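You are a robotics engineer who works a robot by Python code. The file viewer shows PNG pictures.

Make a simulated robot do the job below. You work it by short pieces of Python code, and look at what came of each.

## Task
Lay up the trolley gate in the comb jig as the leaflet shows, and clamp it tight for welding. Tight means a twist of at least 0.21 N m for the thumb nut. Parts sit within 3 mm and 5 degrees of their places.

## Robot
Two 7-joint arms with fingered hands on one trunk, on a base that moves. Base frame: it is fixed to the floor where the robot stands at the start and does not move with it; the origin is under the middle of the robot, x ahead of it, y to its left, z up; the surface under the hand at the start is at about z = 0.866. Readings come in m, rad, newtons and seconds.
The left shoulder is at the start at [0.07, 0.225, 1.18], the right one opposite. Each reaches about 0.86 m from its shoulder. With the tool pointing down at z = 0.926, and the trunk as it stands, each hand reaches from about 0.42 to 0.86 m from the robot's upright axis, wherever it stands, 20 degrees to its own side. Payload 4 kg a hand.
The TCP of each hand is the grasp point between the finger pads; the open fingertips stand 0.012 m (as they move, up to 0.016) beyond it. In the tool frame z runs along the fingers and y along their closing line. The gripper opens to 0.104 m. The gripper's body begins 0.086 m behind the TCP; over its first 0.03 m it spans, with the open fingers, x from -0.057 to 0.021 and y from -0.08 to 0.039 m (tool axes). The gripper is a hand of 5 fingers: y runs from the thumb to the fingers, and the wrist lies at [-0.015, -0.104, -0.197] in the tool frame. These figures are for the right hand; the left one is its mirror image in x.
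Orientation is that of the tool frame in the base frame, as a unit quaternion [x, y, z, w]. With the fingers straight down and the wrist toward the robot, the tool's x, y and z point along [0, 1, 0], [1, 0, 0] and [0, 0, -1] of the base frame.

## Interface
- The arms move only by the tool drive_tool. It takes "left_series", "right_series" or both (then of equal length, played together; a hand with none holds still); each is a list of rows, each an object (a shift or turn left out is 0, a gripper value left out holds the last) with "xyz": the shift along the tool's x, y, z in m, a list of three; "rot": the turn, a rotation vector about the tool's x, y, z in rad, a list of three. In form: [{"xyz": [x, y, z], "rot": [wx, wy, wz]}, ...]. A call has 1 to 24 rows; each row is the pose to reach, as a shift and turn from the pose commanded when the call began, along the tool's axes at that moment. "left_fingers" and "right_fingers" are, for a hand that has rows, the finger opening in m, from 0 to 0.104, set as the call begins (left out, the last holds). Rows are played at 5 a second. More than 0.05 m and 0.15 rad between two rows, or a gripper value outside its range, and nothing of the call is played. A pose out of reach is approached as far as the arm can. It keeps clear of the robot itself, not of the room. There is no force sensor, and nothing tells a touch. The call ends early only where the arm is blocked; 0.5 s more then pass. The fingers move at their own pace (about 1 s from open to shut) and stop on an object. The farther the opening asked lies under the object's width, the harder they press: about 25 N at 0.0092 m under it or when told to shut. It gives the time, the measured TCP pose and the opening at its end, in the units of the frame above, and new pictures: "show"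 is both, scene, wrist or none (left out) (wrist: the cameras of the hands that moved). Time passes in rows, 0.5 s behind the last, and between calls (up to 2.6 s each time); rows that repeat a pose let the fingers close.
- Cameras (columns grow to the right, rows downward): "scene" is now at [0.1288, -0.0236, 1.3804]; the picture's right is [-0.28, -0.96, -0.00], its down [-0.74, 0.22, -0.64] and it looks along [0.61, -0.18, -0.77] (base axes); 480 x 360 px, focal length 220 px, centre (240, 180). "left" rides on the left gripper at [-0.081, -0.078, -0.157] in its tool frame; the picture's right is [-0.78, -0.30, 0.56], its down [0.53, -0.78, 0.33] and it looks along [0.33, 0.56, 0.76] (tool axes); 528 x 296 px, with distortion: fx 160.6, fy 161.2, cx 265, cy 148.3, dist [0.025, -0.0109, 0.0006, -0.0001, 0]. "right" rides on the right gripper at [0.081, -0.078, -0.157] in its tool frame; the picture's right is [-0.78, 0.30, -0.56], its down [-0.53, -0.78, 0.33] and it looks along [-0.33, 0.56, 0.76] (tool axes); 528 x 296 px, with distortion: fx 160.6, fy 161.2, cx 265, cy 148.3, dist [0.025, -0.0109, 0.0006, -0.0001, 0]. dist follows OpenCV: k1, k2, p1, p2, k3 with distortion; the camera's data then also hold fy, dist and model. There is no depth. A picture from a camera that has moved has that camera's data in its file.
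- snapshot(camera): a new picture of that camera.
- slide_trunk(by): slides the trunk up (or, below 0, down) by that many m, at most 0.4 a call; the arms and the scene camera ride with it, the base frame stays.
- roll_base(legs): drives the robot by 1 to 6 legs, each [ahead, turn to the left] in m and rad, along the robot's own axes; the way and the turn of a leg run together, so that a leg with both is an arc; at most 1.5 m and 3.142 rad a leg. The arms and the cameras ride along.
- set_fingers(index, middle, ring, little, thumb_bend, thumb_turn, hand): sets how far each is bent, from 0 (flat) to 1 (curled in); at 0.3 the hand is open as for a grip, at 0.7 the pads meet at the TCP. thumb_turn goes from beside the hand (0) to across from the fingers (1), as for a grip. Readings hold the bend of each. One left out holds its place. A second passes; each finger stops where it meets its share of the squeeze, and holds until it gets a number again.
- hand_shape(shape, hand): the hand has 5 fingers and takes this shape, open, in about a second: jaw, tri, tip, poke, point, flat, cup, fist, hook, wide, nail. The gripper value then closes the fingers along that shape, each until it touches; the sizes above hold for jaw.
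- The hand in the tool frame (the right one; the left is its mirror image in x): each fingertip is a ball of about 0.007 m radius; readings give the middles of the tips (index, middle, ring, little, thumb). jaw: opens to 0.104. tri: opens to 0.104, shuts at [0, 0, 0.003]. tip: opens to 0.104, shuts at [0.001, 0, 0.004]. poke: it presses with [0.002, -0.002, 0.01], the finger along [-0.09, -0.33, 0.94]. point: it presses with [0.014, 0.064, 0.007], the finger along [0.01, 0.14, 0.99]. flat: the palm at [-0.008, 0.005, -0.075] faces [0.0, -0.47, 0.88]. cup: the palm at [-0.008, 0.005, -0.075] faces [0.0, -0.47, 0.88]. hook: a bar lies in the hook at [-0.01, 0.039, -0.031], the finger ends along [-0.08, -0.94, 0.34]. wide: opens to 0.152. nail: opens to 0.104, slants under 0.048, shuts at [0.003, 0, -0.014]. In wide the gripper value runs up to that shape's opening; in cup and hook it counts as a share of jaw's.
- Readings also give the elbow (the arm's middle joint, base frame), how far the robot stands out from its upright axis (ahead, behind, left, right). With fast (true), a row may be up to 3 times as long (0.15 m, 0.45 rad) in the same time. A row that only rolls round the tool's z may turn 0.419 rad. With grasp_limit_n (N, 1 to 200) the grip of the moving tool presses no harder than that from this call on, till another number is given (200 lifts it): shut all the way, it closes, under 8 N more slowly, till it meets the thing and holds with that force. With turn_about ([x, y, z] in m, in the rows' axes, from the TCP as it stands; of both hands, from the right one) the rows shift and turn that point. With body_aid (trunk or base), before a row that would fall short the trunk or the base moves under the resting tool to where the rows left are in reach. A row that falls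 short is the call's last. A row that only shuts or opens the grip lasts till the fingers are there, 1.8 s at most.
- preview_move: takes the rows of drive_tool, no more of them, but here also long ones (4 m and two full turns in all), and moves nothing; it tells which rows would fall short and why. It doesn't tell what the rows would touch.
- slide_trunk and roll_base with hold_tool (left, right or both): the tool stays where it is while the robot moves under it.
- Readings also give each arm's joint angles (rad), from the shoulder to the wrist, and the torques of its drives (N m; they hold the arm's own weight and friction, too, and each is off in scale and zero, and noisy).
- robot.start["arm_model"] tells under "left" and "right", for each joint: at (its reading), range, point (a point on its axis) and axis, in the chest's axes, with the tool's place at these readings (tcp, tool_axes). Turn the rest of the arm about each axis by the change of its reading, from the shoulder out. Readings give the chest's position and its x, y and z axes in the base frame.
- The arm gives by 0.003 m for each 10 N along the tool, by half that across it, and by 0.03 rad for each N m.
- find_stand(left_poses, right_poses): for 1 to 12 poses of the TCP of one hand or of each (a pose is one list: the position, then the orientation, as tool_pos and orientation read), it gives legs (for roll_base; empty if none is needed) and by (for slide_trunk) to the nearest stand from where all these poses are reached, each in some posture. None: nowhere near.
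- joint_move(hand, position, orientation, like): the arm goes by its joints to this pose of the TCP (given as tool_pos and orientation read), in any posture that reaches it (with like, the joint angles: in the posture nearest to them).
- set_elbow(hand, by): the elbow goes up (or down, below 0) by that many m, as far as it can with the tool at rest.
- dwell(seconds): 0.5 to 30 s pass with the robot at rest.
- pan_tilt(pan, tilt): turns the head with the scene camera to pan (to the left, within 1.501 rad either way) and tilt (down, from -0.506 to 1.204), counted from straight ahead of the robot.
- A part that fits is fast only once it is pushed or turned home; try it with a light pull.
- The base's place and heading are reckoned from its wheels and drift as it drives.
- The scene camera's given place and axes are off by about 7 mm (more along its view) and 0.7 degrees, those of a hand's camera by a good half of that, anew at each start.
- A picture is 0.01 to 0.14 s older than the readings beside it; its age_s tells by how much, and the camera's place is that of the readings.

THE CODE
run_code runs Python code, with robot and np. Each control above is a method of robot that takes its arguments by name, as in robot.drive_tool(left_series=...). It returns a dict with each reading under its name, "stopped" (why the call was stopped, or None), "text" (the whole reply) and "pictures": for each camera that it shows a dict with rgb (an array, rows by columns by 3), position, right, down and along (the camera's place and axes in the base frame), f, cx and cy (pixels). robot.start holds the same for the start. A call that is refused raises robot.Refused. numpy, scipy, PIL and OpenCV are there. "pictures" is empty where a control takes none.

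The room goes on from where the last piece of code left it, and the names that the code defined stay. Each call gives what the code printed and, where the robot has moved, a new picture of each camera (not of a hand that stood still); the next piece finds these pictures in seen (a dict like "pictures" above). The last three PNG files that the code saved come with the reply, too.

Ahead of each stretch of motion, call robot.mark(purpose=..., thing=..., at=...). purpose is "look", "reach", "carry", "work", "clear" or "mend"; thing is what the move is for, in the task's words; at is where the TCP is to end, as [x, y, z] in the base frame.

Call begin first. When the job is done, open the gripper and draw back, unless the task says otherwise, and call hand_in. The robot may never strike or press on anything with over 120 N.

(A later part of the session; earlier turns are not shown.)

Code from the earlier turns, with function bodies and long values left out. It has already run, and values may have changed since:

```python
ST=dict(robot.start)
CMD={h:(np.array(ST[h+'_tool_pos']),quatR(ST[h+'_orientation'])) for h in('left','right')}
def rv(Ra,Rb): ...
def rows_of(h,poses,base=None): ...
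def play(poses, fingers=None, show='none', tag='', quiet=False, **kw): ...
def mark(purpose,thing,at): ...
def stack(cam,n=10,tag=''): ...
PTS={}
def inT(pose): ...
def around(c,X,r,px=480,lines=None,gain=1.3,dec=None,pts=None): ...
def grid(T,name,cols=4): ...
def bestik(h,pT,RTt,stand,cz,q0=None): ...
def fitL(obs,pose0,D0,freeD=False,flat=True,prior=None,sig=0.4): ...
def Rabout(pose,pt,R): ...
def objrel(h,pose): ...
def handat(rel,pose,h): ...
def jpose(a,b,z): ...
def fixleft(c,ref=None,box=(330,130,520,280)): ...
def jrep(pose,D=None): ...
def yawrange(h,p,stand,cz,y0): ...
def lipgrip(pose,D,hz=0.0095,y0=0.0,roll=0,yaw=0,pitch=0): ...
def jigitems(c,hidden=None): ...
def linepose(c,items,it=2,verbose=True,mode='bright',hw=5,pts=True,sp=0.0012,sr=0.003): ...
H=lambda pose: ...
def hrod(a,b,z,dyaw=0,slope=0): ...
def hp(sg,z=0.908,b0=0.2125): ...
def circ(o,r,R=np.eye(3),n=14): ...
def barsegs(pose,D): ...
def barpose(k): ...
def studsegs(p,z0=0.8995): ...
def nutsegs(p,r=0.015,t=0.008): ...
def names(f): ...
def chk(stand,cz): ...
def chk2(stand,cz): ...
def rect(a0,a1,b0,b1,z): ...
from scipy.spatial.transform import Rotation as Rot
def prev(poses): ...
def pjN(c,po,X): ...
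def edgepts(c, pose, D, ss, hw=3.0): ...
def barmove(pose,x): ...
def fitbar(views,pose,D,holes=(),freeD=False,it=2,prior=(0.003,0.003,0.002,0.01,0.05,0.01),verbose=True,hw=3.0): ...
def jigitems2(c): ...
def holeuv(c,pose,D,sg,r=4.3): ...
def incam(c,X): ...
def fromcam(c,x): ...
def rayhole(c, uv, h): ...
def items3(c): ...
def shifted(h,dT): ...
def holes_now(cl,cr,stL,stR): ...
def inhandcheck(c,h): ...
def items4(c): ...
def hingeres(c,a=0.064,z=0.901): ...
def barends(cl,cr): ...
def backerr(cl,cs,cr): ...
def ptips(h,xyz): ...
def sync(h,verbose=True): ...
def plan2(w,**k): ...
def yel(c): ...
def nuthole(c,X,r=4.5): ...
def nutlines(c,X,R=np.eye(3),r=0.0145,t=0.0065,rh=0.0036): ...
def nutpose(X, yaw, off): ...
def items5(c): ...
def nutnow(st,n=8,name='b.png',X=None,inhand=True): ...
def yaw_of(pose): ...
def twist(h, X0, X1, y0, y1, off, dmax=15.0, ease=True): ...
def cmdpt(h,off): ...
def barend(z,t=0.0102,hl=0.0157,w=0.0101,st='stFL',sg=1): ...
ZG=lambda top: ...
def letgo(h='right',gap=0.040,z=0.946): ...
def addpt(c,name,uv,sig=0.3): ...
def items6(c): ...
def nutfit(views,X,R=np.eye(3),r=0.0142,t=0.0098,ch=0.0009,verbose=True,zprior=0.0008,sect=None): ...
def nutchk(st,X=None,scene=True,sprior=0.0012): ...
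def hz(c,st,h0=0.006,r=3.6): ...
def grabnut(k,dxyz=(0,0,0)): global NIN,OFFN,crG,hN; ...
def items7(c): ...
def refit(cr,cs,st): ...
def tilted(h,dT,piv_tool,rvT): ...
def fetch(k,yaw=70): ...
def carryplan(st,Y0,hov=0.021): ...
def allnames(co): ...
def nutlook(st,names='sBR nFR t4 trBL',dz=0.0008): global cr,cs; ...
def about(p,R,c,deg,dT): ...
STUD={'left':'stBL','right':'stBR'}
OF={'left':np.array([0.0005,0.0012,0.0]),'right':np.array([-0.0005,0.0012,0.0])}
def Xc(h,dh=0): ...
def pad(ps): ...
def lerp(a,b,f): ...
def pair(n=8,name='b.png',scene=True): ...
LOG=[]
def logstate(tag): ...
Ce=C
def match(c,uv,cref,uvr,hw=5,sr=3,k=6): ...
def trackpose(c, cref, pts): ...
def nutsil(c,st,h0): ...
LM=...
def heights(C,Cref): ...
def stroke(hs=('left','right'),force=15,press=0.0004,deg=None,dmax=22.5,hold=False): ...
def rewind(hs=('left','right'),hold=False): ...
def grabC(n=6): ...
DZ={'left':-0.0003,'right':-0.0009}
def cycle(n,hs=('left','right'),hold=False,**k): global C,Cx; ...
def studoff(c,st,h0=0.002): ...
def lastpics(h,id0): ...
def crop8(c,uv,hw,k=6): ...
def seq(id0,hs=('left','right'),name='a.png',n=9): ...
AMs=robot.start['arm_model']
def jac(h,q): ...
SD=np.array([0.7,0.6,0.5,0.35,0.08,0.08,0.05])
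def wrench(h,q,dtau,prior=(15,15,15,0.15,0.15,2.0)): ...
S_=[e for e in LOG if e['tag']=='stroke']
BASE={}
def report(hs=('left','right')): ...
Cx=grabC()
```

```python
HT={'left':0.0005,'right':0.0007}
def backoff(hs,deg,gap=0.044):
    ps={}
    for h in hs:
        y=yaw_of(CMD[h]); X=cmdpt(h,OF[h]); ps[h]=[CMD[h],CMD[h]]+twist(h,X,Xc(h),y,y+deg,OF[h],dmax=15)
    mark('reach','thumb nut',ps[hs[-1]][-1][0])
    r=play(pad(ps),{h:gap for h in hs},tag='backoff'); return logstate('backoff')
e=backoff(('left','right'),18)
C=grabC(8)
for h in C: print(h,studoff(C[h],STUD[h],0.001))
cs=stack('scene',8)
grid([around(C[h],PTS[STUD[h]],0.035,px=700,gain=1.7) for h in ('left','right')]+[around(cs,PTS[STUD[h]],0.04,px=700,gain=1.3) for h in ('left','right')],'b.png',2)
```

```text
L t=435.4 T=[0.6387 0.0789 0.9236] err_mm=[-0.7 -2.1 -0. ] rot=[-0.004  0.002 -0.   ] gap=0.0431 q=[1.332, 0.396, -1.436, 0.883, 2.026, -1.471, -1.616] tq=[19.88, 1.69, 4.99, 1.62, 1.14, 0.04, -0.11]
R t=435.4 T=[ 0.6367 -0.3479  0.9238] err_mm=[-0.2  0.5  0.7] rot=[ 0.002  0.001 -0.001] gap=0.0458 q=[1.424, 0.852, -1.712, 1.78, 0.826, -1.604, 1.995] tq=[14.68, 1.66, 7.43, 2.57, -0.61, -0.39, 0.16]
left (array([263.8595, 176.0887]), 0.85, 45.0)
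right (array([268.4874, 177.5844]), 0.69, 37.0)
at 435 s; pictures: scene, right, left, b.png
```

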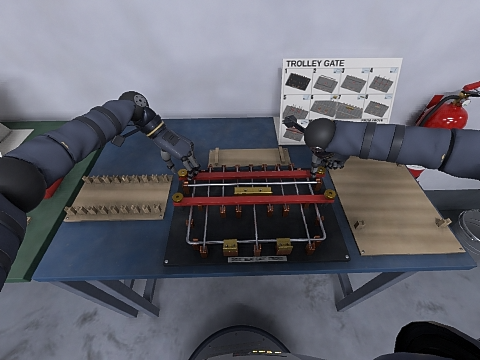

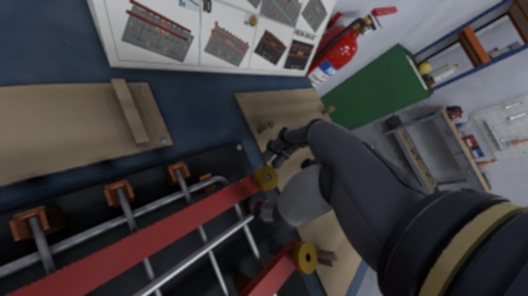

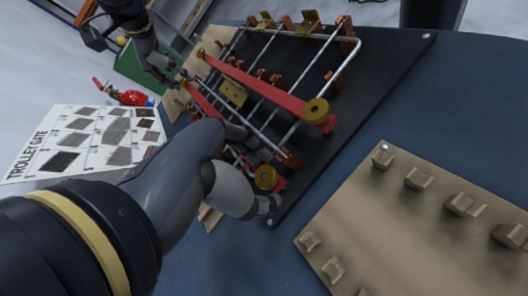

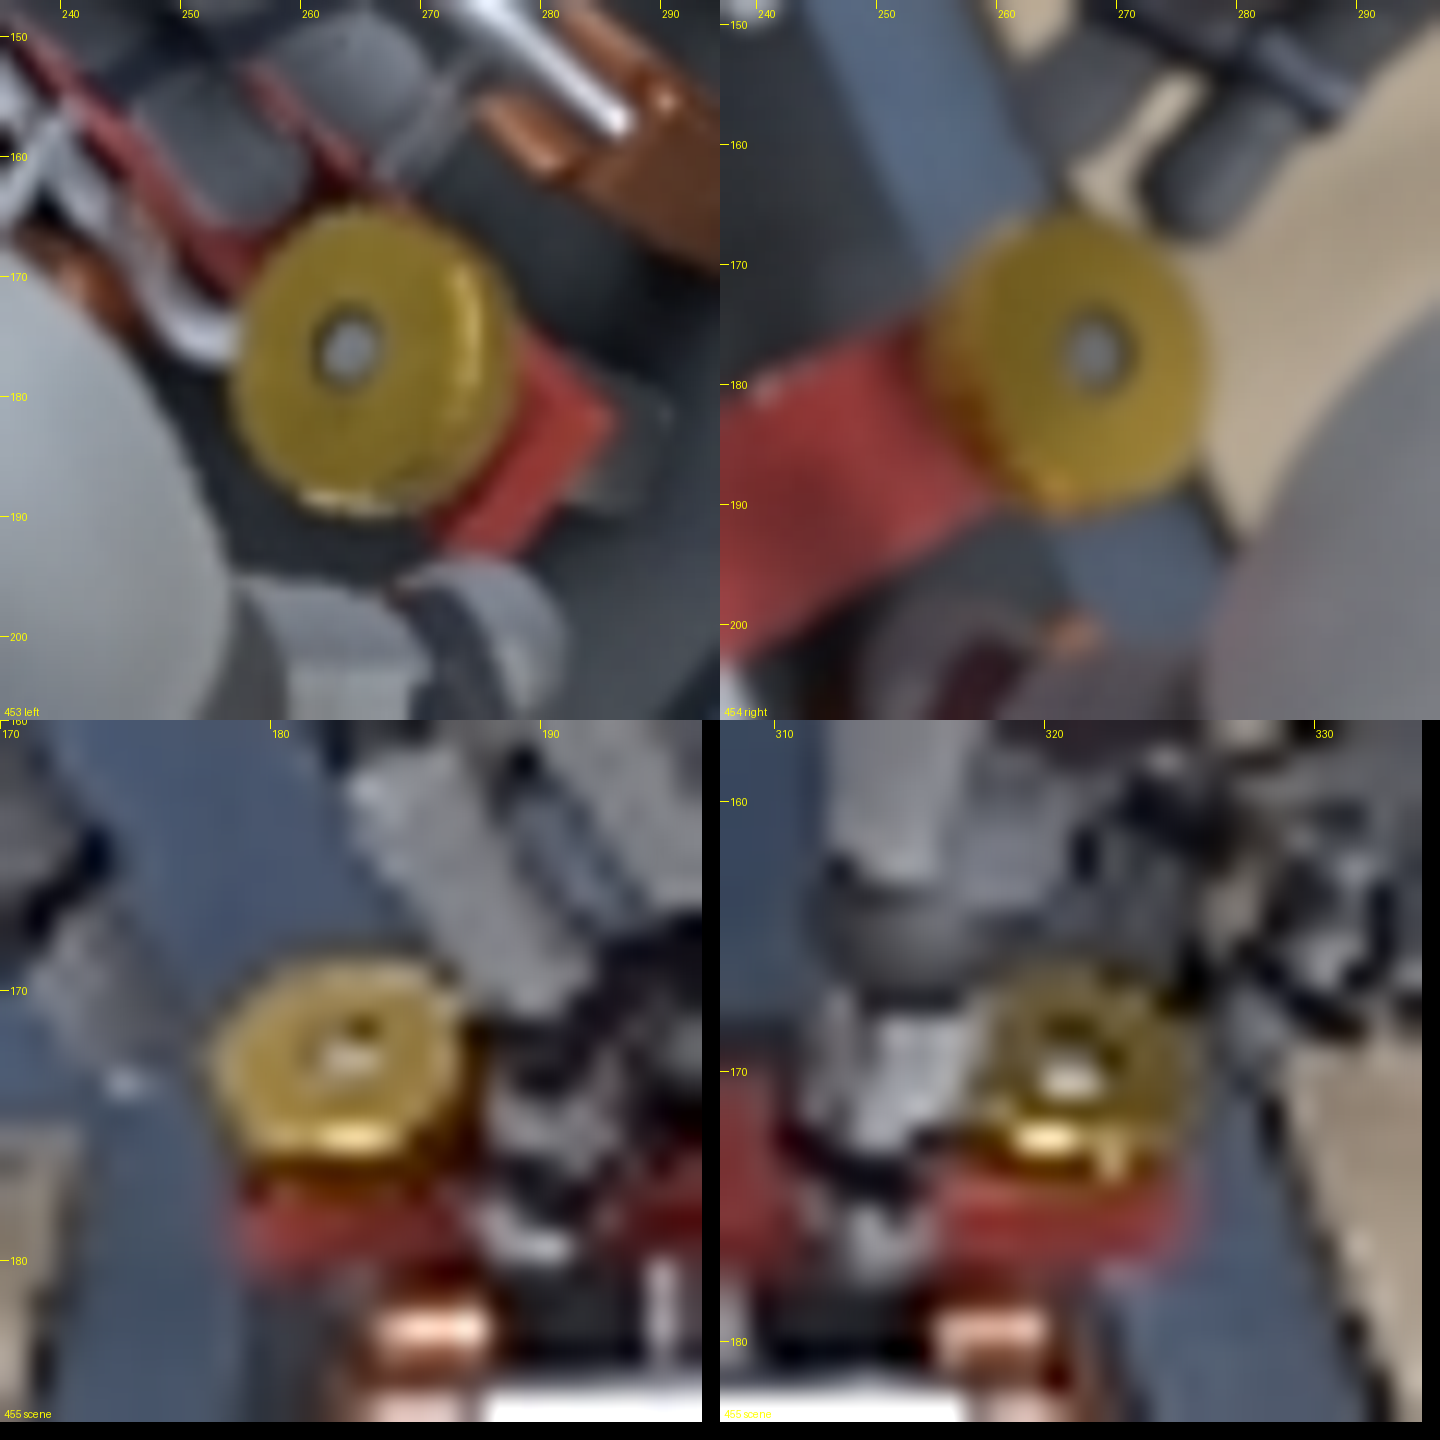

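```python
import inspect
for e in LOG[-6:]:
    print(e['tag'],round(e['t'],1))
    for h in ('left','right'):
        print('   ',h,'dp',np.round(e[h]['dp']*1000,1),'dr',np.round(e[h]['dr'],3),'tq',e[h]['tq'],'gap',e[h]['gap'],'q',np.round(e[h]['q'],2))
Cn=grabC()
for h in ('left','right'): print(h,yaw_of(CMD[h]),np.round(cmdpt(h,OF[h])-PTS[STUD[h]],4))
grid([around(Cn[h],PTS[STUD[h]],0.04,px=520,gain=1.7) for h in ('left','right')],'b.png',2)
```

```text
stroke 419.6
    left dp [0.2 0.1 1.1] dr [-0.002  0.005  0.005] tq [19.72  1.56  3.15  0.8   0.68 -0.4  -0.05] gap 0.0215 q [ 1.38  0.26 -1.49  0.65  2.04 -1.68 -1.95]
    right dp [ 1.8 -1.5  0.4] dr [-0.004 -0.    -0.   ] tq [14.55  0.94  6.82  3.95  0.5  -1.55 -0.06] gap 0.0217 q [ 1.41  0.76 -1.67  1.66  0.92 -1.78  2.22]
rewind 423.3
    left dp [ 0.9 -1.4 -1.2] dr [ 0.002 -0.001 -0.004] tq [18.92  0.35  5.23  0.79 -0.22 -0.43 -0.08] gap 0.0414 q [ 1.39  0.28 -1.62  1.38  0.91 -1.85  2.22]
    right dp [-0.7  0.2  1.8] dr [ 0.001  0.006 -0.001] tq [17.77  1.73  6.4   1.82  0.69 -0.45  0.13] gap 0.0405 q [ 1.39  0.7  -1.57  0.88  2.12 -1.68 -2.03]
stroke 426.5
    left dp [ 0.5 -0.8 -0.6] dr [-0.014  0.012  0.002] tq [21.05 -0.21  3.27  1.94  1.48 -1.01 -0.06] gap 0.0224 q [ 1.36  0.25 -1.46  0.63  2.01 -1.7  -1.96]
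    right dp [ 1.5 -1.5  0.5] dr [ 0.002 -0.006  0.002] tq [14.1  -0.68  7.23  2.65  0.   -0.13  0.3 ] gap 0.024 q [ 1.44  0.76 -1.72  1.67  0.94 -1.75  2.23]
rewind 429.8
    left dp [-0.1  0.5  0.9] dr [-0.001  0.004  0.001] tq [19.39  0.03  4.85  1.52 -0.2  -0.33 -0.12] gap 0.0399 q [ 1.29  0.28 -1.48  1.38  0.78 -1.92  2.15]
    right dp [ 0.1  0.3 -0.8] dr [ 0.001  0.002 -0.001] tq [17.83  1.24  5.92  1.29  0.61 -0.41  0.07] gap 0.0399 q [ 1.38  0.69 -1.57  0.87  2.12 -1.68 -2.04]
stroke 433.1
    left dp [ 5. -7. -1.] dr [-0.012 -0.003  0.   ] tq [19.23  4.84  0.8  -0.32 -0.29 -2.67  0.17] gap 0.0203 q [ 1.37  0.24 -1.48  0.63  2.03 -1.67 -1.97]
    right dp [10.6  1.1  2.2] dr [ 0.002 -0.026  0.012] tq [ 9.58  5.12  2.6   3.97  2.61 -4.2  -0.47] gap 0.0137 q [ 1.42  0.76 -1.68  1.66  0.91 -1.74  2.23]
backoff 435.4
    left dp [-1.1 -1.9 -0. ] dr [-0.003  0.003 -0.   ] tq [19.88  1.69  4.99  1.62  1.14  0.04 -0.11] gap 0.0431 q [ 1.33  0.4  -1.44  0.88  2.03 -1.47 -1.62]
    right dp [-0.1  0.6  0.7] dr [ 0.002  0.    -0.001] tq [14.68  1.66  7.43  2.57 -0.61 -0.39  0.16] gap 0.0458 q [ 1.42  0.85 -1.71  1.78  0.83 -1.6   2.  ]
left -112.0 [ 0.     -0.      0.0002]
right -52.0 [ 0.      0.     -0.0002]
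at 435 s; pictures: b.png
```

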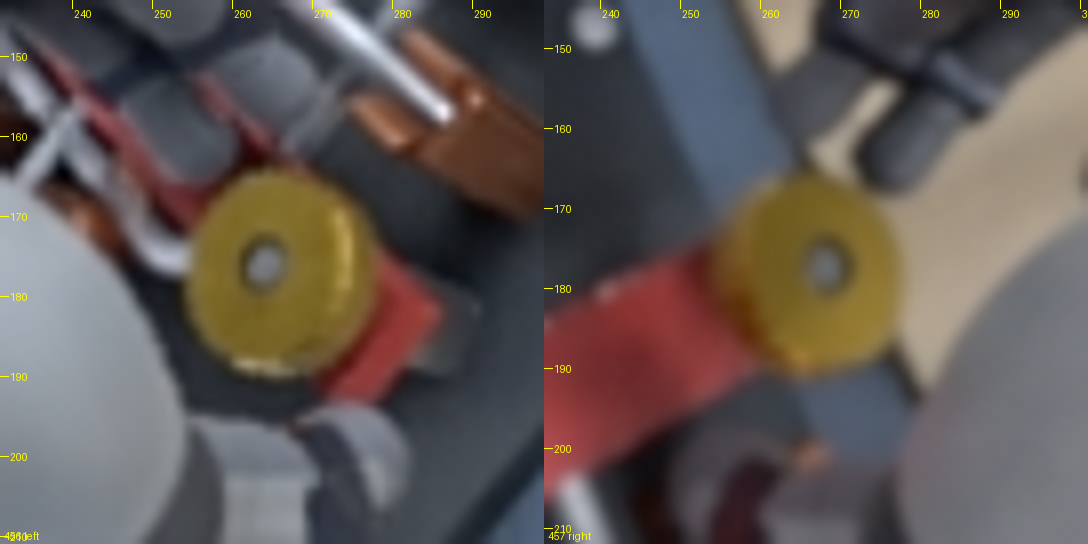

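```python
def firm(hs,deg,force=25,nh=2):
    ps={}
    for h in hs:
        y=yaw_of(CMD[h]); X=cmdpt(h,OF[h])
        ps[h]=[CMD[h]]*nh+[nutpose(X,y-deg*f,OF[h]) for f in (0.3,0.7,1.0)]
    mark('work','thumb nut',ps[hs[-1]][-1][0])
    r=play(ps,{h:0.0 for h in hs},tag='firm',grasp_limit_n=force,quiet=True); e=logstate('firm'); print(r['stopped'])
    for h in hs: print('  ',h,'dp',np.round(e[h]['dp']*1000,1),'dr',np.round(e[h]['dr'],3),'gap',e[h]['gap'],'tq',e[h]['tq'],'q',np.round(e[h]['q'],2),'tips',np.round(e[h]['tips']*1000,1).tolist())
    return r
r=firm(('left','right'),18); report()
Cf=grabC()
grid([around(c[h],PTS[STUD[h]],0.04,px=520,gain=1.7) for c in (Cn,Cf) for h in ('left','right')],'b.png',2)
```

```text
None
   left dp [-1.1 -0.9 -0.8] dr [-0.002  0.005  0.005] gap 0.0174 tq [21.02  1.86  2.58  0.44  0.27 -0.48 -0.14] q [ 1.35  0.24 -1.45  0.63  1.99 -1.69 -1.95] tips [[-10.3, 15.8, 3.7], [9.1, 16.7, 4.5], [-5.2, -17.5, 2.7]]
   right dp [ 2.5  1.7 -0.2] dr [-0.002 -0.004  0.012] gap 0.0222 tq [13.75  3.47  5.58  1.42  0.07 -2.22  0.06] q [ 1.4   0.75 -1.68  1.66  0.91 -1.75  2.22] tips [[9.0, 17.1, 2.6], [-8.9, 22.3, 4.1], [-4.6, -14.4, 2.4]]
left F [-2.4  2.9  0.4] M [ 0.04  0.02 -0.13] yaw err 0.005
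right F [-4.5 -6.4  0. ] M [-0.02 -0.03 -0.29] yaw err 0.012
at 438 s; pictures: scene, right, left, b.png
```

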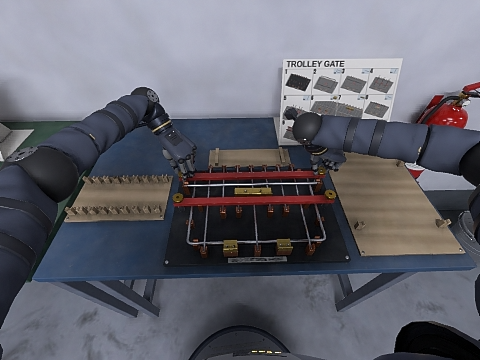

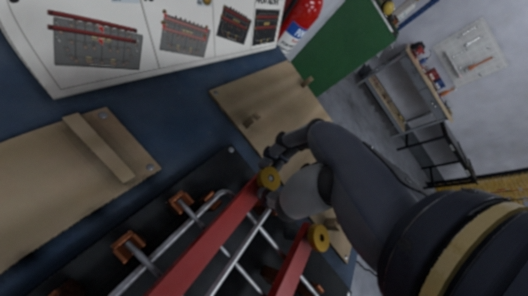

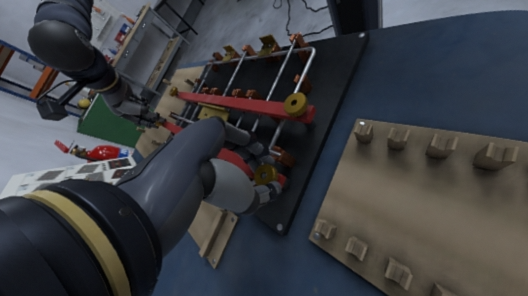

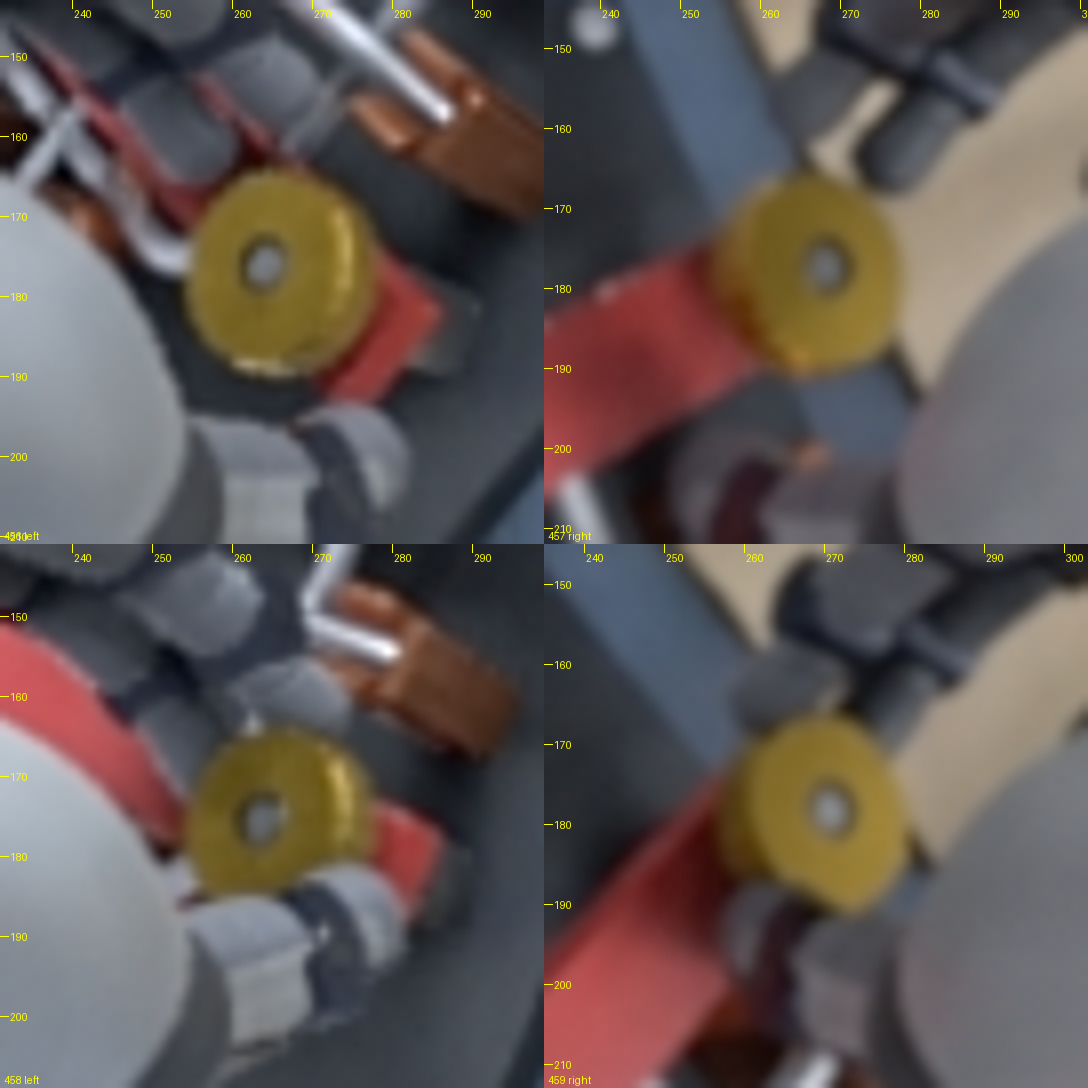

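```python
def nutcen(t):
    from scipy.optimize import least_squares
    t=t*1000
    s=least_squares(lambda x:np.hypot(t[:,0]-x[0],t[:,1]-x[1])-x[2],[0,0,19]); return np.round(s.x,1)
for h in ('left','right'):
    print(h)
    for e in LOG:
        if e['tag'] in('stroke','firm'):
            d=e[h]; w,sd=wrench(h,d['q'],d['tq']-BASE[h]); R=CMD[h][1]
            print(round(e['t']),np.round(d['tips']*1000,1)[:,:2].tolist(),'cen',nutcen(d['tips']),'dpT',np.round(R.T@d['dp']*1000,1),'F',np.round(R.T@w[:3],1),'Mz',round(w[5],2),'yaw',round(d['dr'][2],3))
print(sd, SD)
print(ST['text'] if 'text' in ST else ST.keys())
```

```text
left
374 [[-9.4, 16.9], [9.0, 17.9], [0.7, -19.3]] cen [ 0.7  0.2 19.5] dpT [-0.3  1.  -0.2] F [ 0.1  0.1 -0.1] Mz -0.01 yaw 0.002
381 [[-8.9, 15.7], [8.1, 17.7], [-1.3, -19.3]] cen [ 1.6 -0.3 19.2] dpT [-0.9  0.8  1.2] F [ 4.8 -3.3 -1.1] Mz -0.02 yaw -0.005
388 [[-9.2, 18.1], [8.7, 16.4], [-1.5, -18.7]] cen [-1.8  0.4 19.1] dpT [0.2 0.4 1.2] F [ 0.6  0.4 -0.8] Mz 0.05 yaw -0.003
394 [[-9.2, 16.8], [9.1, 18.2], [-0.9, -19.0]] cen [ 1.3  0.4 19.5] dpT [0.1 1.  1.3] F [-2.2  1.1 -1.5] Mz -0.04 yaw 0.0
402 [[-8.6, 16.8], [9.1, 18.1], [-0.4, -18.8]] cen [ 1.5  0.4 19.3] dpT [-0.8  0.5 -1. ] F [ 1.8 -1.2  1.4] Mz 0.02 yaw -0.003
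411 [[-8.6, 17.0], [8.2, 16.9], [0.3, -18.3]] cen [-0.3  0.3 18.6] dpT [ 1.8  1.2 -0.1] F [-3.1 -2.1 -0.3] Mz -0.02 yaw -0.004
420 [[-10.1, 17.0], [8.5, 18.7], [1.0, -18.1]] cen [ 0.7  1.1 19.2] dpT [ 0.  -0.2 -1.1] F [-3.3  1.8  0.5] Mz 0.03 yaw 0.005
426 [[-8.8, 17.7], [9.1, 18.2], [-0.9, -18.7]] cen [ 0.6  0.7 19.5] dpT [0.9 0.1 0.6] F [-3.5  5.2 -2.7] Mz -0.12 yaw 0.002
433 [[-9.6, 19.6], [9.7, 11.5], [4.2, -15.6]] cen [-6.2  0.6 19.3] dpT [8.6 0.3 1. ] F [-13.6   2.   -1.6] Mz -0.19 yaw 0.0
438 [[-10.3, 15.8], [9.1, 16.7], [-5.2, -17.5]] cen [ 0.1  0.4 18.6] dpT [0.  1.4 0.8] F [-3.8  0.1 -0.4] Mz -0.13 yaw 0.005
right
374 [[8.6, 18.2], [-9.1, 17.9], [0.0, -18.1]] cen [ 0.   1.1 19.2] dpT [-2.   0.6 -1.2] F [4.  1.4 2.2] Mz -0.06 yaw 0.004
381 [[9.5, 18.3], [-8.4, 18.3], [0.2, -17.8]] cen [ 0.5  1.4 19.2] dpT [-1.6  1.4  0.2] F [ 0.3  0.1 -2.1] Mz 0.04 yaw -0.004
388 [[8.6, 16.6], [-8.4, 17.8], [-0.5, -19.1]] cen [-1.1  0.1 19.2] dpT [-0.4  2.3  0.5] F [ 0.8 -0.2 -1.3] Mz -0.13 yaw -0.0
394 [[8.8, 15.5], [-9.0, 16.9], [-1.4, -18.3]] cen [-1.4  0.1 18.4] dpT [-0.5  3.  -1.2] F [ 1.9 -2.3  0.9] Mz -0.0 yaw 0.002
402 [[9.0, 17.8], [-10.8, 18.2], [1.3, -18.3]] cen [-1.2  1.1 19.6] dpT [-1.   1.1 -0.4] F [-0.2 -0.2  0.1] Mz 0.02 yaw -0.002
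411 [[9.9, 16.7], [-8.7, 18.4], [-0.8, -19.7]] cen [-1.   0.1 19.8] dpT [-0.5  2.7  0.8] F [0.3 0.6 1. ] Mz -0.01 yaw -0.002
420 [[8.7, 15.8], [-9.3, 18.9], [0.6, -18.7]] cen [-3.2  0.4 19.5] dpT [ 1.6  1.7 -0.4] F [-6.1  0.2 -2.9] Mz -0.11 yaw -0.0
426 [[9.0, 17.9], [-9.1, 19.3], [-2.2, -17.8]] cen [-1.4  1.5 19.4] dpT [ 1.3  1.7 -0.5] F [ 1.4 -0.3  2.5] Mz -0.32 yaw 0.002
433 [[7.3, 5.2], [-8.1, 20.9], [5.8, -7.1]] cen [-12.3   1.4  20. ] dpT [10.7  0.3 -2.2] F [-19.9   3.7  -0.4] Mz -0.3 yaw 0.012
438 [[9.0, 17.1], [-8.9, 22.3], [-4.6, -14.4]] cen [-4.4  4.2 18.6] dpT [ 2.7 -1.3  0.2] F [-5.3  5.7 -0. ] Mz -0.29 yaw 0.012
[0.7655 0.6843 1.0149 0.1327 0.1363 0.094 ] [0.7  0.6  0.5  0.35 0.08 0.08 0.05]
taken
at 438 s; pictures: none, as the robot has not moved
```

```python
for d in (12,20,30):
    ps={h:[nutpose(cmdpt(h,OF[h]),yaw_of(CMD[h])-d*f,OF[h]) for f in (0.33,0.66,1.0)] for h in ('left','right')}
    print(d); prev(ps)
for h in ('left','right'): print([np.round(j['range'],2).tolist() for j in robot.start['arm_model'][h]['joints']] if 'joints' in robot.start['arm_model'][h] else robot.start['arm_model'][h])
print({k:v for k,v in ST.items() if 'bend' in k or 'allow' in k or 'finger' in k})
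```

```text
12
every row is in reach
left fingertips at the last pose, as now bent (base frame): [[0.627, -0.056, 0.92], [0.634, -0.073, 0.92], [0.66, -0.079, 0.99], [0.667, -0.088, 0.995], [0.66, -0.045, 0.921]]
right fingertips at the last pose, as now bent (base frame): [[0.559, -0.494, 0.92], [0.541, -0.497, 0.919], [0.527, -0.469, 0.988], [0.515, -0.467, 0.993], [0.547, -0.461, 0.921]]
20
every row is in reach
left fingertips at the last pose, as now bent (base frame): [[0.627, -0.053, 0.92], [0.632, -0.072, 0.92], [0.657, -0.08, 0.99], [0.663, -0.091, 0.995], [0.661, -0.048, 0.921]]
right fingertips at the last pose, as now bent (base frame): [[0.557, -0.495, 0.92], [0.538, -0.496, 0.919], [0.528, -0.466, 0.988], [0.517, -0.462, 0.993], [0.55, -0.46, 0.921]]
30
left hand would fall short: row 3 (row 3: the arm is stretched; short by 0.003 m and 0.105 rad; the last pose is in reach with the trunk moved by -0.05 m; with body_aid the robot looks for a place from which the rows are in reach)
left fingertips at the last pose, as now bent (base frame): [[0.629, -0.05, 0.92], [0.63, -0.069, 0.92], [0.653, -0.082, 0.99], [0.657, -0.094, 0.995], [0.663, -0.051, 0.921]]
right fingertips at the last pose, as now bent (base frame): [[0.553, -0.495, 0.92], [0.535, 
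{'at': [1.54427, -0.02443, -0.75573, 1.28858, 0.60528, -1.96489, 0.80495], 'range': [[-1.15192, 2.96706], [-0.40143, 2.56563], [-2.56563, 2.56563], [0.03491, 2.51327], [-2.86234, 2.86234], [-2.00713, 2.00713], [-3.00197, 3.00197]], 'point': [[0.0698, 0.1552, 0.0001], [0.0698, 0.2252, 0.0], [0.1687, 0.2228, -0.0026], [0.3996, 0.2034, 0.0059], [0.4466, 0.1408, 0.07], [0.5058, 0.0006, 0.2158], [0.5389, 0.0006, 0.1719]], 'axis': [[0.0, -1.0, 0.0002], [0.0263, 0.0002, 0.9997], [-0.9994, 0.0245, 0.0263], [-0.0359, -0.7277, -0.685], [-0.2806, 0.6652, -0.6919], [-0.5752, -0.6936, -0.4336], [-0.6017, -0.0003, 0.7987]], 'slides': [False, False, False, False, False, False, False], 'tcp': [0.6102, -0.0144, 0.0186], 'tool_axes': [[-0.0008, 1.0, -0.0002], [1.0, 0.0008, -0.0001], [-0.0001, -0.0002, -1.0]]}
{'at': [0.12863, 1.96821, 0.24696, 2.05198, 1.7544, -1.15157, 0.59341], 'range': [[-1.15192, 2.96706], [-0.40143, 2.56563], [-2.56563, 2.56563], [0.03491, 2.51327], [-2.86234, 2.86234], [-2.00713, 2.00713], [-3.00197, 3.00197]], 'point': [[0.0698, -0.1548, 0.0001], [0.0698, -0.2248, 0.0001], [0.0649, -0.3161, 0.0381], [0.0721, -0.5272, 0.1338], [0.1641, -0.492, 0.1568], [0.3432, -0.3843, 0.1843], [0.3764, -0.3844, 0.1404]], 'axis': [[0.0, -1.0, 0.0002], [-0.9917, 0.0, -0.1284], [-0.0497, -0.922, 0.3839], [-0.3572, 0.3754, 0.8553], [0.8498, 0.5106, 0.1308], [0.4463, -0.8291, 0.3368], [0.6021, -0.0003, -0.7984]], 'slides': [False, False, False, False, False, False, False], 'tcp': [0.4478, -0.3694, -0.0129], 'tool_axes': [[0.0002, 1.0, -0.0002], [1.0, -0.0002, 0.0003], [0.0003, -0.0002, -1.0]]}
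{'left_finger_gap': 0.0174, 'left_bend': [0.62, 0.62, 1.0, 1.0, 0.62, 0.99], 'left_fingertips': [[-0.0103, 0.0158, 0.0037], [0.0091, 0.0167, 0.0045], [0.0252, -0.004, -0.0655], [0.037, -0.0061, -0.0711], [-0.0052, -0.0175, 0.0027]], 'right_finger_gap': 0.0222, 'right_bend': [0.63, 0.59, 1.0, 1.0, 0.63, 1.0], 'right_fingertips': [[0.009, 0.0171, 0.0026], [-0.0089, 0.0223, 0.0041], [-0.0253, -0.0047, -0.0647], [-0.0372, -0.0064, -0.0701], [-0.0046, -0.0144, 0.0024]], "right joints allow a turn about the tool's z of": [1.047, -4.538], "left joints allow a turn about the tool's z of": [0.349, -5.061]}
at 438 s; pictures: scene
```

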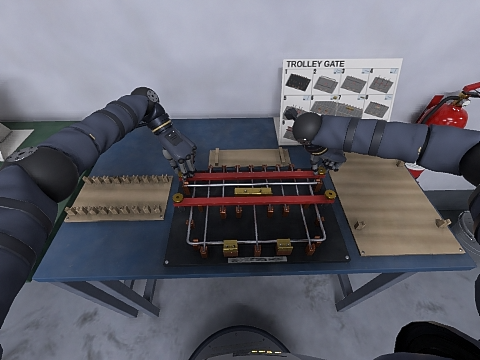

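```python
def more(degs,force=25):
    ps={}
    for h,deg in degs.items():
        y=yaw_of(CMD[h]); X=cmdpt(h,OF[h])
        ps[h]=[nutpose(X,y-deg*f,OF[h]) for f in (0.35,0.75,1.0)]
    hs=list(degs)
    mark('work','thumb nut',ps[hs[-1]][-1][0])
    r=play(ps,None,tag='firm',quiet=True); e=logstate('firm'); print(r['stopped']); show_e(e,hs)
    return r
def show_e(e,hs=('left','right'),base=None):
    for h in hs:
        d=e[h]; w,sd=wrench(h,d['q'],d['tq']-(base or BASE)[h]); R=CMD[h][1]
        print(h,np.round(d['tips']*1000,1).tolist(),'cen',nutcen(d['tips']),'dpT',np.round(R.T@d['dp']*1000,1),'F',np.round(R.T@w[:3],1),'M',np.round(w[3:],2),'dr',np.round(d['dr'],3),'tq',d['tq'],'q',np.round(d['q'],2),ST[h+'_bend'])
r=more({'left':15,'right':14})
Cg=grabC()
grid([around(c[h],PTS[STUD[h]],0.04,px=520,gain=1.7) for c in (Cf,Cg) for h in ('left','right')],'b.png',2)
```

```text
None
left [[-8.9, 17.1, 3.7], [7.7, 17.1, 4.2], [-7.5, -16.9, 2.6]] cen [-0.6  0.4 18.6] dpT [-0.   1.5  0.8] F [-0.8 -3.4 -1.6] M [ 0.04  0.01 -0.44] dr [-0.006  0.006  0.007] tq [23.9   1.2   1.44  0.23  0.19  0.43 -0.55] q [ 1.38  0.07 -1.48  0.34  1.92 -1.86 -2.29] [0.62, 0.62, 1.0, 1.0, 0.62, 0.98]
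right [[9.6, 19.0, 1.9], [-9.4, 21.3, 4.1], [-3.8, -14.9, 2.1]] cen [-1.9  3.9 18.9] dpT [-0.1 -2.3  1.4] F [-3.1  4.8  0.5] M [ 0.06 -0.01 -0.34] dr [ 0.002 -0.002  0.008] tq [14.37  2.88  5.94  1.8   0.17 -1.63  0.17] q [ 1.38  0.69 -1.62  1.54  0.98 -1.87  2.37] [0.62, 0.6, 1.0, 1.0, 0.63, 1.0]
at 439 s; pictures: scene, right, left, b.png
```

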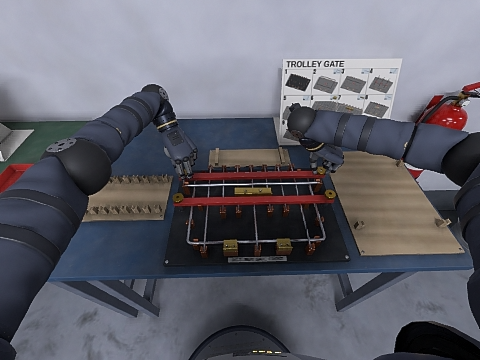

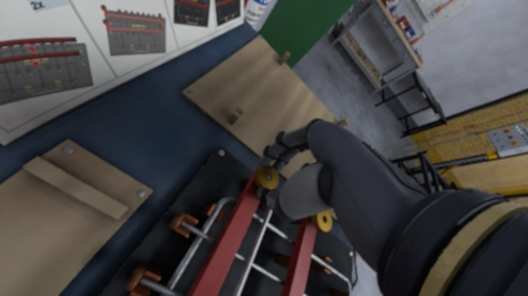

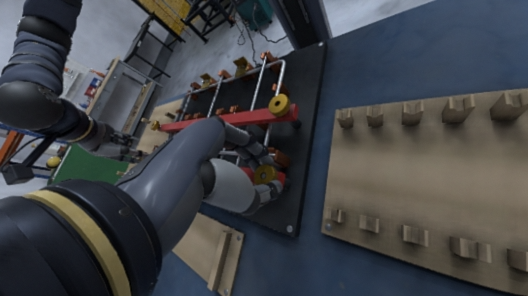

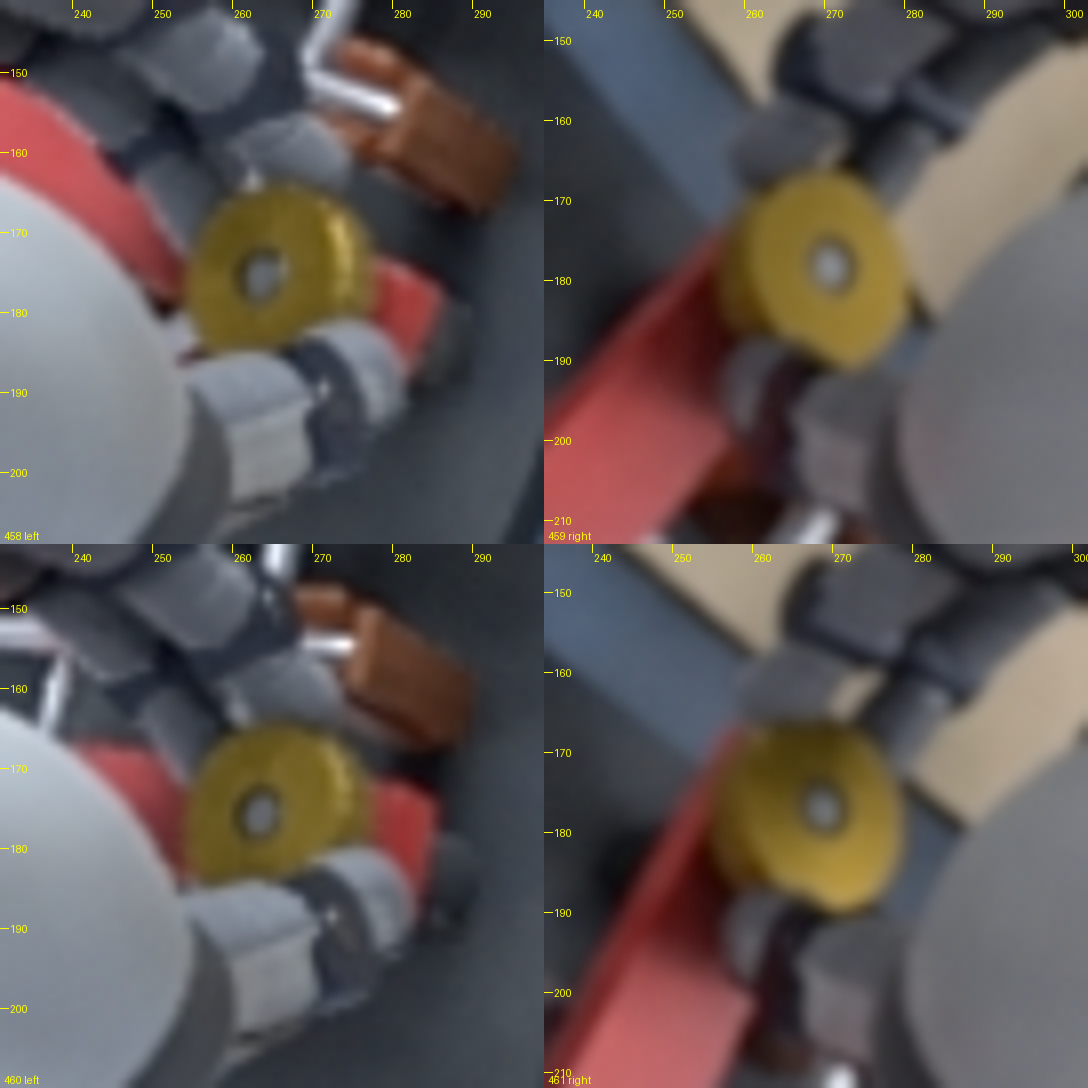

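```python
for h in ('left','right'):
    print(h,'j5..7 in strokes',[np.round(e[h]['tq'][4:],2).tolist() for e in LOG if e['tag'] in ('stroke','firm')])
    print(h,'j7 in rewinds',[float(e[h]['tq'][6]) for e in LOG if e['tag'] not in ('stroke','firm')])
T={'left':[],'right':[]}
for i in range(6):
    r=robot.snapshot(camera='left')
    for h in T: 
        if h+'_joint torques' in r: T[h].append(r[h+'_joint torques'])
print(r.keys())
for h in T: print(h,np.array(T[h]))
```

```text
left j5..7 in strokes [[0.7, 0.39, -0.2], [0.71, 1.59, -0.42], [1.06, 0.48, -0.22], [0.78, -0.26, -0.11], [0.56, 0.92, -0.27], [0.11, -0.04, -0.18], [0.68, -0.4, -0.05], [1.48, -1.01, -0.06], [-0.29, -2.67, 0.17], [0.27, -0.48, -0.14], [0.19, 0.43, -0.55]]
left j7 in rewinds [-0.12, -0.11, -0.11, -0.08, -0.03, -0.1, -0.08, -0.12, -0.11]
right j5..7 in strokes [[-0.66, 0.16, 0.19], [-0.31, -0.43, -0.02], [-0.24, -0.35, 0.13], [-0.03, 0.3, 0.05], [-0.02, -0.36, -0.03], [0.02, -0.38, -0.05], [0.5, -1.55, -0.06], [0.0, -0.13, 0.3], [2.61, -4.2, -0.47], [0.07, -2.22, 0.06], [0.17, -1.63, 0.17]]
right j7 in rewinds [0.14, 0.14, -0.03, 0.04, 0.12, 0.14, 0.13, 0.07, 0.16]
dict_keys(['stopped', 'text', 'taken', 'pictures'])
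left []
right []
at 439 s; pictures: none, as the robot has not moved
```

```python
def pv(h,wps):
    r=robot.preview_move(**{h+'_series':rows_of(h,wps)}); return r['text'].split('\n')[0][:330]
FS={'left':'stFL','right':'stFR'}; H0={'left':0.0050,'right':0.0059}
for h,rng in (('left',[(70,-130),(100,-150),(130,-160)]),('right',[(130,-70),(180,-90),(215,-100)])):
    y=yaw_of(CMD[h]); Xb=cmdpt(h,OF[h]); Xf=PTS[FS[h]]+[0,0,H0[h]+DZ[h]]
    for yh,yl in rng:
        w=[nutpose(Xb+[0,0,0.025],y,OF[h])]+[nutpose(Xb+(Xf-Xb)*f+[0,0,0.025],y+(yh-y)*f,OF[h]) for f in np.linspace(0,1,7)[1:]]+[nutpose(Xf,yy,OF[h]) for yy in np.linspace(yh,yl,8)]
        print(h,yh,yl,pv(h,w))
print(LM)
```

```text
left 70 -130 left hand would fall short: row 7, 8, 9, 10 (row 7: joint 6, 7 at its end (1 is at the shoulder); short by 0.001 m and 0.995 rad; another posture of the arm reaches the last pose; with body_aid the robot looks for a place from which the rows are in reach)
left 100 -150 left hand would fall short: row 6, 7, 8, 9, 10 (row 6: joint 6, 7 at its end (1 is at the shoulder); short by 0.001 m and 1.274 rad; another posture of the arm reaches the last pose; with body_aid the robot looks for a place from which the rows are in reach)
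left 130 -160 left hand would fall short: row 5, 6, 7, 9, 10, 11 (row 5: joint 6, 7 at its end (1 is at the shoulder); short by 0.004 m and 1.745 rad; another posture of the arm reaches the last pose; with body_aid the robot looks for a place from which the rows are in reach)
right 130 -70 right hand would fall short: row 7, 8, 9, 10 (row 7: joint 6, 7 at its end (1 is at the shoulder); short by 0.006 m and 2.042 rad; another posture of the arm reaches the last pose; with body_aid the robot looks for a place from which the rows are in reach)
right 180 -90 right hand would fall short: row 6, 7, 8, 9, 10, 11 (row 6: joint 3, 7 at its end (1 is at the shoulder); short by 0.006 m and 1.728 rad; another posture of the arm reaches the last pose; with body_aid the robot looks for a place from which the rows are in reach)
right 215 -100 right hand would fall short: row 5, 6, 7, 8, 9, 10, 11 (row 5: joint 3, 7 at its end (1 is at the shoulder); short by 0.007 m and 1.99 rad; another posture of the arm reaches the last pose; with body_aid the robot looks for a place from which the rows are in reach)
{'left': [array([0.6957, 0.0964, 0.8661]), array([0.7354, 0.0052, 0.8554]), array([0.5439, 0.0803, 0.9288]), array([0.6803, 0.1416, 0.8572]), array([0.387 , 0.0977, 0.8663]), array([0.5274, 0.1424, 0.857 ]), array([0.6081, 0.07  , 0.908 ]), array([ 0.6898, -0.0004,  0.9   ]), array([ 0.6896, -0.0454,  0.9   ]), array([0.67  , 0.0367, 0.892 ])], 'right': [array([ 0.3849, -0.3657,  0.8664]), array([ 0.6936, -0.3672,  0.8661]), array([ 0.5418, -0.3495,  0.9292]), array([ 0.3996, -0.4167,  0.8581]), array([ 0.7341, -0.2775,  0.8557]), array([ 0.7832, -0.4186,  0.8574]), array([ 0.6063, -0.34  ,  0.908 ]), array([ 0.3966, -0.269 ,  0.9   ]), array([ 0.6886, -0.2704,  0.9   ]), array([ 0.6888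, -0.2254,  0.9   ])]}
at 439 s; pictures: scene
```

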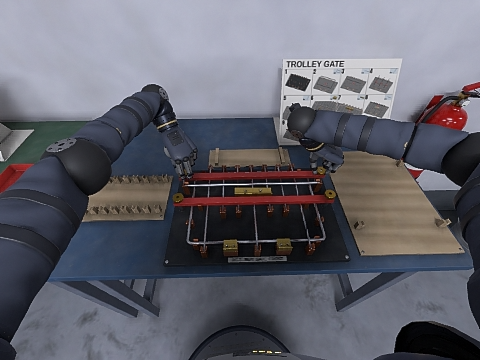

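```python
def pvy(h,items):
    y0=yaw_of(CMD[h]); rows=rows_of(h,[nutpose(X,y,OF[h]) for X,y in items])
    for r_,(X,y) in zip(rows,items): r_['rot']=[0,0,float(-np.radians(y-y0))]
    r=robot.preview_move(**{h+'_series':rows}); return r['text'].split('\n')[0][:330]
for h,rng in (('left',[(20,-140),(50,-140),(70,-130),(100,-150),(130,-160)]),('right',[(130,-70),(180,-90),(215,-100)])):
    y=yaw_of(CMD[h]); Xb=cmdpt(h,OF[h]); Xf=PTS[FS[h]]+[0,0,H0[h]+DZ[h]]
    for yh,yl in rng:
        w=[(Xb+[0,0,0.025],y)]+[(Xb+(Xf-Xb)*f+[0,0,0.025],y+(yh-y)*f) for f in np.linspace(0,1,7)[1:]]+[(Xf,yy) for yy in np.linspace(yh,yl,8)]
        print(h,yh,yl,pvy(h,w))
```

```text
left 20 -140 every row is in reach
left 50 -140 every row is in reach
left 70 -130 every row is in reach
left 100 -150 every row is in reach
left 130 -160 left hand would fall short: row 7, 8 (row 7: joint 3, 7 at its end (1 is at the shoulder); short by 0.002 m and 0.052 rad; another posture of the arm reaches the last pose; with body_aid the robot looks for a place from which the rows are in reach)
right 130 -70 every row is in reach
right 180 -90 every row is in reach
right 215 -100 every row is in reach
at 439 s; pictures: scene
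```

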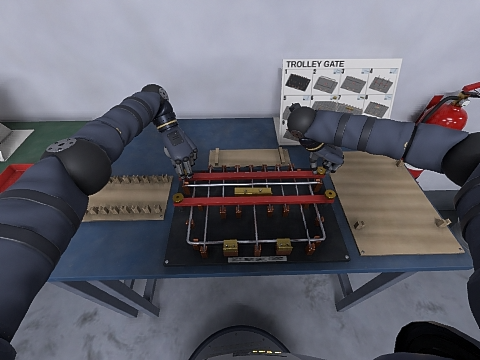

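```python
def rows_of(h,poses,base=None):
    p0,Ra=base or CMD[h]; out=[]; last=np.zeros(3)
    for p,R in poses:
        w=np.array(rv(Ra,R)); n=np.linalg.norm(w)
        if n>1e-6:
            w=min([w*(1+2*np.pi*k/n) for k in (-1,0,1)],key=lambda c:np.linalg.norm(c-last))
        last=w; out.append(dict(xyz=[float(x) for x in Ra.T@(p-p0)],rot=[float(x) for x in w]))
    return out
BACKLOG=list(LOG); BASE_B=dict(BASE)
hs=('left','right')
# let go and lift
ps={}
for h in hs:
    y=yaw_of(CMD[h]); X=cmdpt(h,OF[h]); ps[h]=[CMD[h],nutpose(X+[0,0,0.001],y+1,OF[h])]
mark('clear','thumb nut',ps['right'][-1][0])
r=play(ps,{h:0.044 for h in hs},tag='letgo',quiet=True); e=logstate('open'); show_e(e)
for h in hs:
    print(h,'torque from loaded minus unloaded',np.round(wrench(h,e[h]['q'],LOG[-2][h]['tq']-e[h]['tq'])[0],2), e[h]['gap'])
```

```text
left [[-9.0, 28.3, 3.8], [9.1, 28.6, 3.4], [-0.4, -30.0, 2.9]] cen [ 0.5 -0.1 29.9] dpT [0.6 0.3 0.6] F [-2.1  3.5 -0.6] M [-0.05  0.01  0.04] dr [-0.003 -0.001 -0.   ] tq [20.88  0.97  2.06  0.98  0.94 -0.46 -0.06] q [ 1.38  0.08 -1.48  0.37  1.92 -1.85 -2.26] [0.53, 0.53, 0.95, 0.96, 0.52, 1.0]
right [[9.1, 28.7, 3.5], [-8.9, 29.5, 4.5], [-0.7, -30.3, 3.0]] cen [-1.2  0.1 30.4] dpT [-0.6 -0.3 -0.3] F [1.1 3.2 0. ] M [ 0.1  -0.   -0.03] dr [ 0.004  0.002 -0.001] tq [16.15  1.88  7.06  1.91 -0.48 -0.66  0.07] q [ 1.38  0.7  -1.62  1.55  0.98 -1.87  2.37] [0.53, 0.53, 0.95, 0.96, 0.52, 1.0]
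left torque from loaded minus unloaded [ 6.84  1.48  0.96  0.09  0.   -0.48] 0.0449
right torque from loaded minus unloaded [-4.36 -1.15 -0.47 -0.04 -0.01 -0.32] 0.0451
at 441 s; pictures: scene, right, left
```

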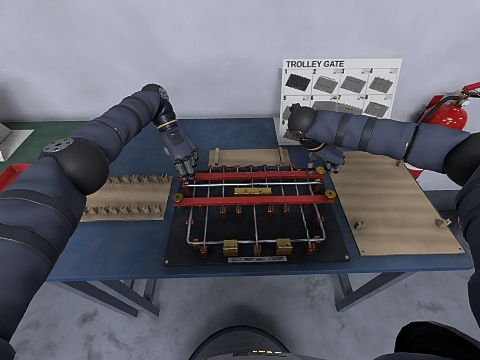

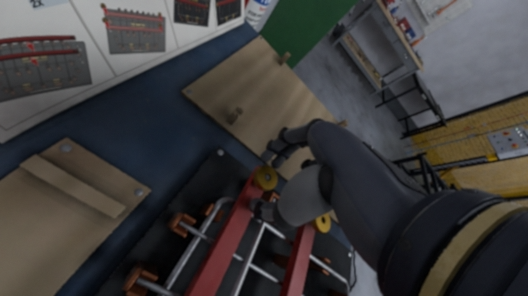

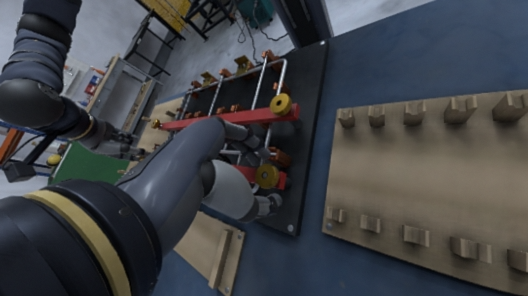

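```python
Cback=grabC()
STUD={'left':'stFL','right':'stFR'}; YH={'left':85,'right':180}; YL={'left':-140,'right':-90}; HT={'left':0.0050,'right':0.0059}
ps={}; n=18
def ss(x): x=np.clip(x,0,1); return x*x*(3-2*x)
for h in hs:
    y=yaw_of(CMD[h]); Xb=cmdpt(h,OF[h]); Xf=Xc(h); w=np.ones(n); w[0]=w[-1]=0.5; fy=np.cumsum(w)/w.sum(); L=[]
    for k in range(1,n+1):
        f=ss((k-3)/11.0); X=Xb+(Xf-Xb)*f
        zt=0.953
        X[2]=Xb[2]+(zt-Xb[2])*ss(k/4.0) if k<=9 else zt+(Xf[2]-zt)*ss((k-13.5)/4.5)
        L.append(nutpose(X,y+(YH[h]-y)*fy[k-1],OF[h]))
    ps[h]=L
    print(h,[np.round((inT(p)[0]-PTS[STUD[h]])[[0,2]]*1000).tolist() for p in L])
prev(ps)
```

```text
left [[96.0, 6.0], [96.0, 15.0], [96.0, 25.0], [93.0, 30.0], [87.0, 30.0], [77.0, 30.0], [66.0, 30.0], [53.0, 30.0], [40.0, 30.0], [27.0, 30.0], [16.0, 30.0], [7.0, 30.0], [1.0, 30.0], [-1.0, 29.0], [-0.0, 23.0], [-0.0, 15.0], [0.0, 8.0], [0.0, 5.0]]
right [[96.0, 5.0], [95.0, 15.0], [95.0, 25.0], [92.0, 30.0], [86.0, 30.0], [77.0, 30.0], [65.0, 30.0], [53.0, 30.0], [40.0, 30.0], [28.0, 30.0], [17.0, 30.0], [8.0, 30.0], [2.0, 30.0], [0.0, 29.0], [1.0, 23.0], [1.0, 15.0], [1.0, 8.0], [1.0, 5.0]]
every row is in reach
left fingertips at the last pose, as now bent (base frame): [[0.569, -0.014, 0.924], [0.552, -0.009, 0.924], [0.526, -0.038, 0.984], [0.514, -0.036, 0.99], [0.543, -0.068, 0.925]]
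right fingertips at the last pose, as now bent (base frame): [[0.428, -0.46, 0.925], [0.432, -0.442, 0.925], [0.471, -0.434, 0.985], [0.474, -0.423, 0.991], [0.488, -0.463, 0.926]]
at 441 s; pictures: scene
```

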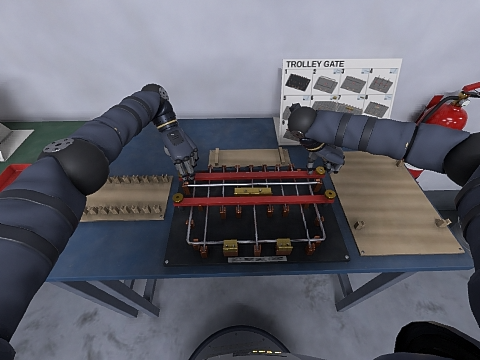

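```python
mark('reach','thumb nut',ps['right'][-1][0])
r=play(ps,None,tag='tofront',fast=True); e=logstate('rewind')
for h in hs: print(h,np.round(e[h]['q'],2),np.round(e[h]['dp']*1000,1),np.round(e[h]['dr'],3),ST[h+" joints allow a turn about the tool's z of"],ST.get(h+'_elbow'))
C0=grabC()
for h in hs: print(h,nutsil(C0[h],STUD[h],HT[h]))
grid([around(C0[h],PTS[STUD[h]],0.04,px=520,gain=1.7) for h in hs],'b.png',2)
```

```text
L t=445.2 T=[0.5439 0.0785 0.9277] err_mm=[-0.4 -0.6 -0.4] rot=[ 0.     0.    -0.001] gap=0.0452 q=[1.517, 0.335, -1.815, 1.681, 1.253, -1.92, 2.759] tq=[16.89, 1.15, 5.28, 0.43, 0.03, -0.74, -0.11]
R t=445.2 T=[ 0.5415 -0.3501  0.9288] err_mm=[-1.5 -0.1  0.5] rot=[ 0.003  0.003 -0.003] gap=0.0448 q=[1.489, 0.798, -1.754, 1.393, 1.962, -1.833, -2.461] tq=[14.77, 0.34, 6.51, 1.73, 0.49, -0.57, 0.14]
left [ 1.52  0.34 -1.82  1.68  1.25 -1.92  2.76] [-0.5 -0.5 -0.4] [ 0.     0.    -0.001] [2.269, -0.349] [0.4632, 0.1606, 1.2035]
right [ 1.49  0.8  -1.75  1.39  1.96 -1.83 -2.46] [-1.5  0.3  0.5] [ 0.003  0.003 -0.003] [5.061, -0.698] [0.2868, -0.5823, 1.2032]
left (np.float64(5.48), 0.43)
right (np.float64(6.34), 1.0)
at 445 s; pictures: scene, right, left, b.png
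```

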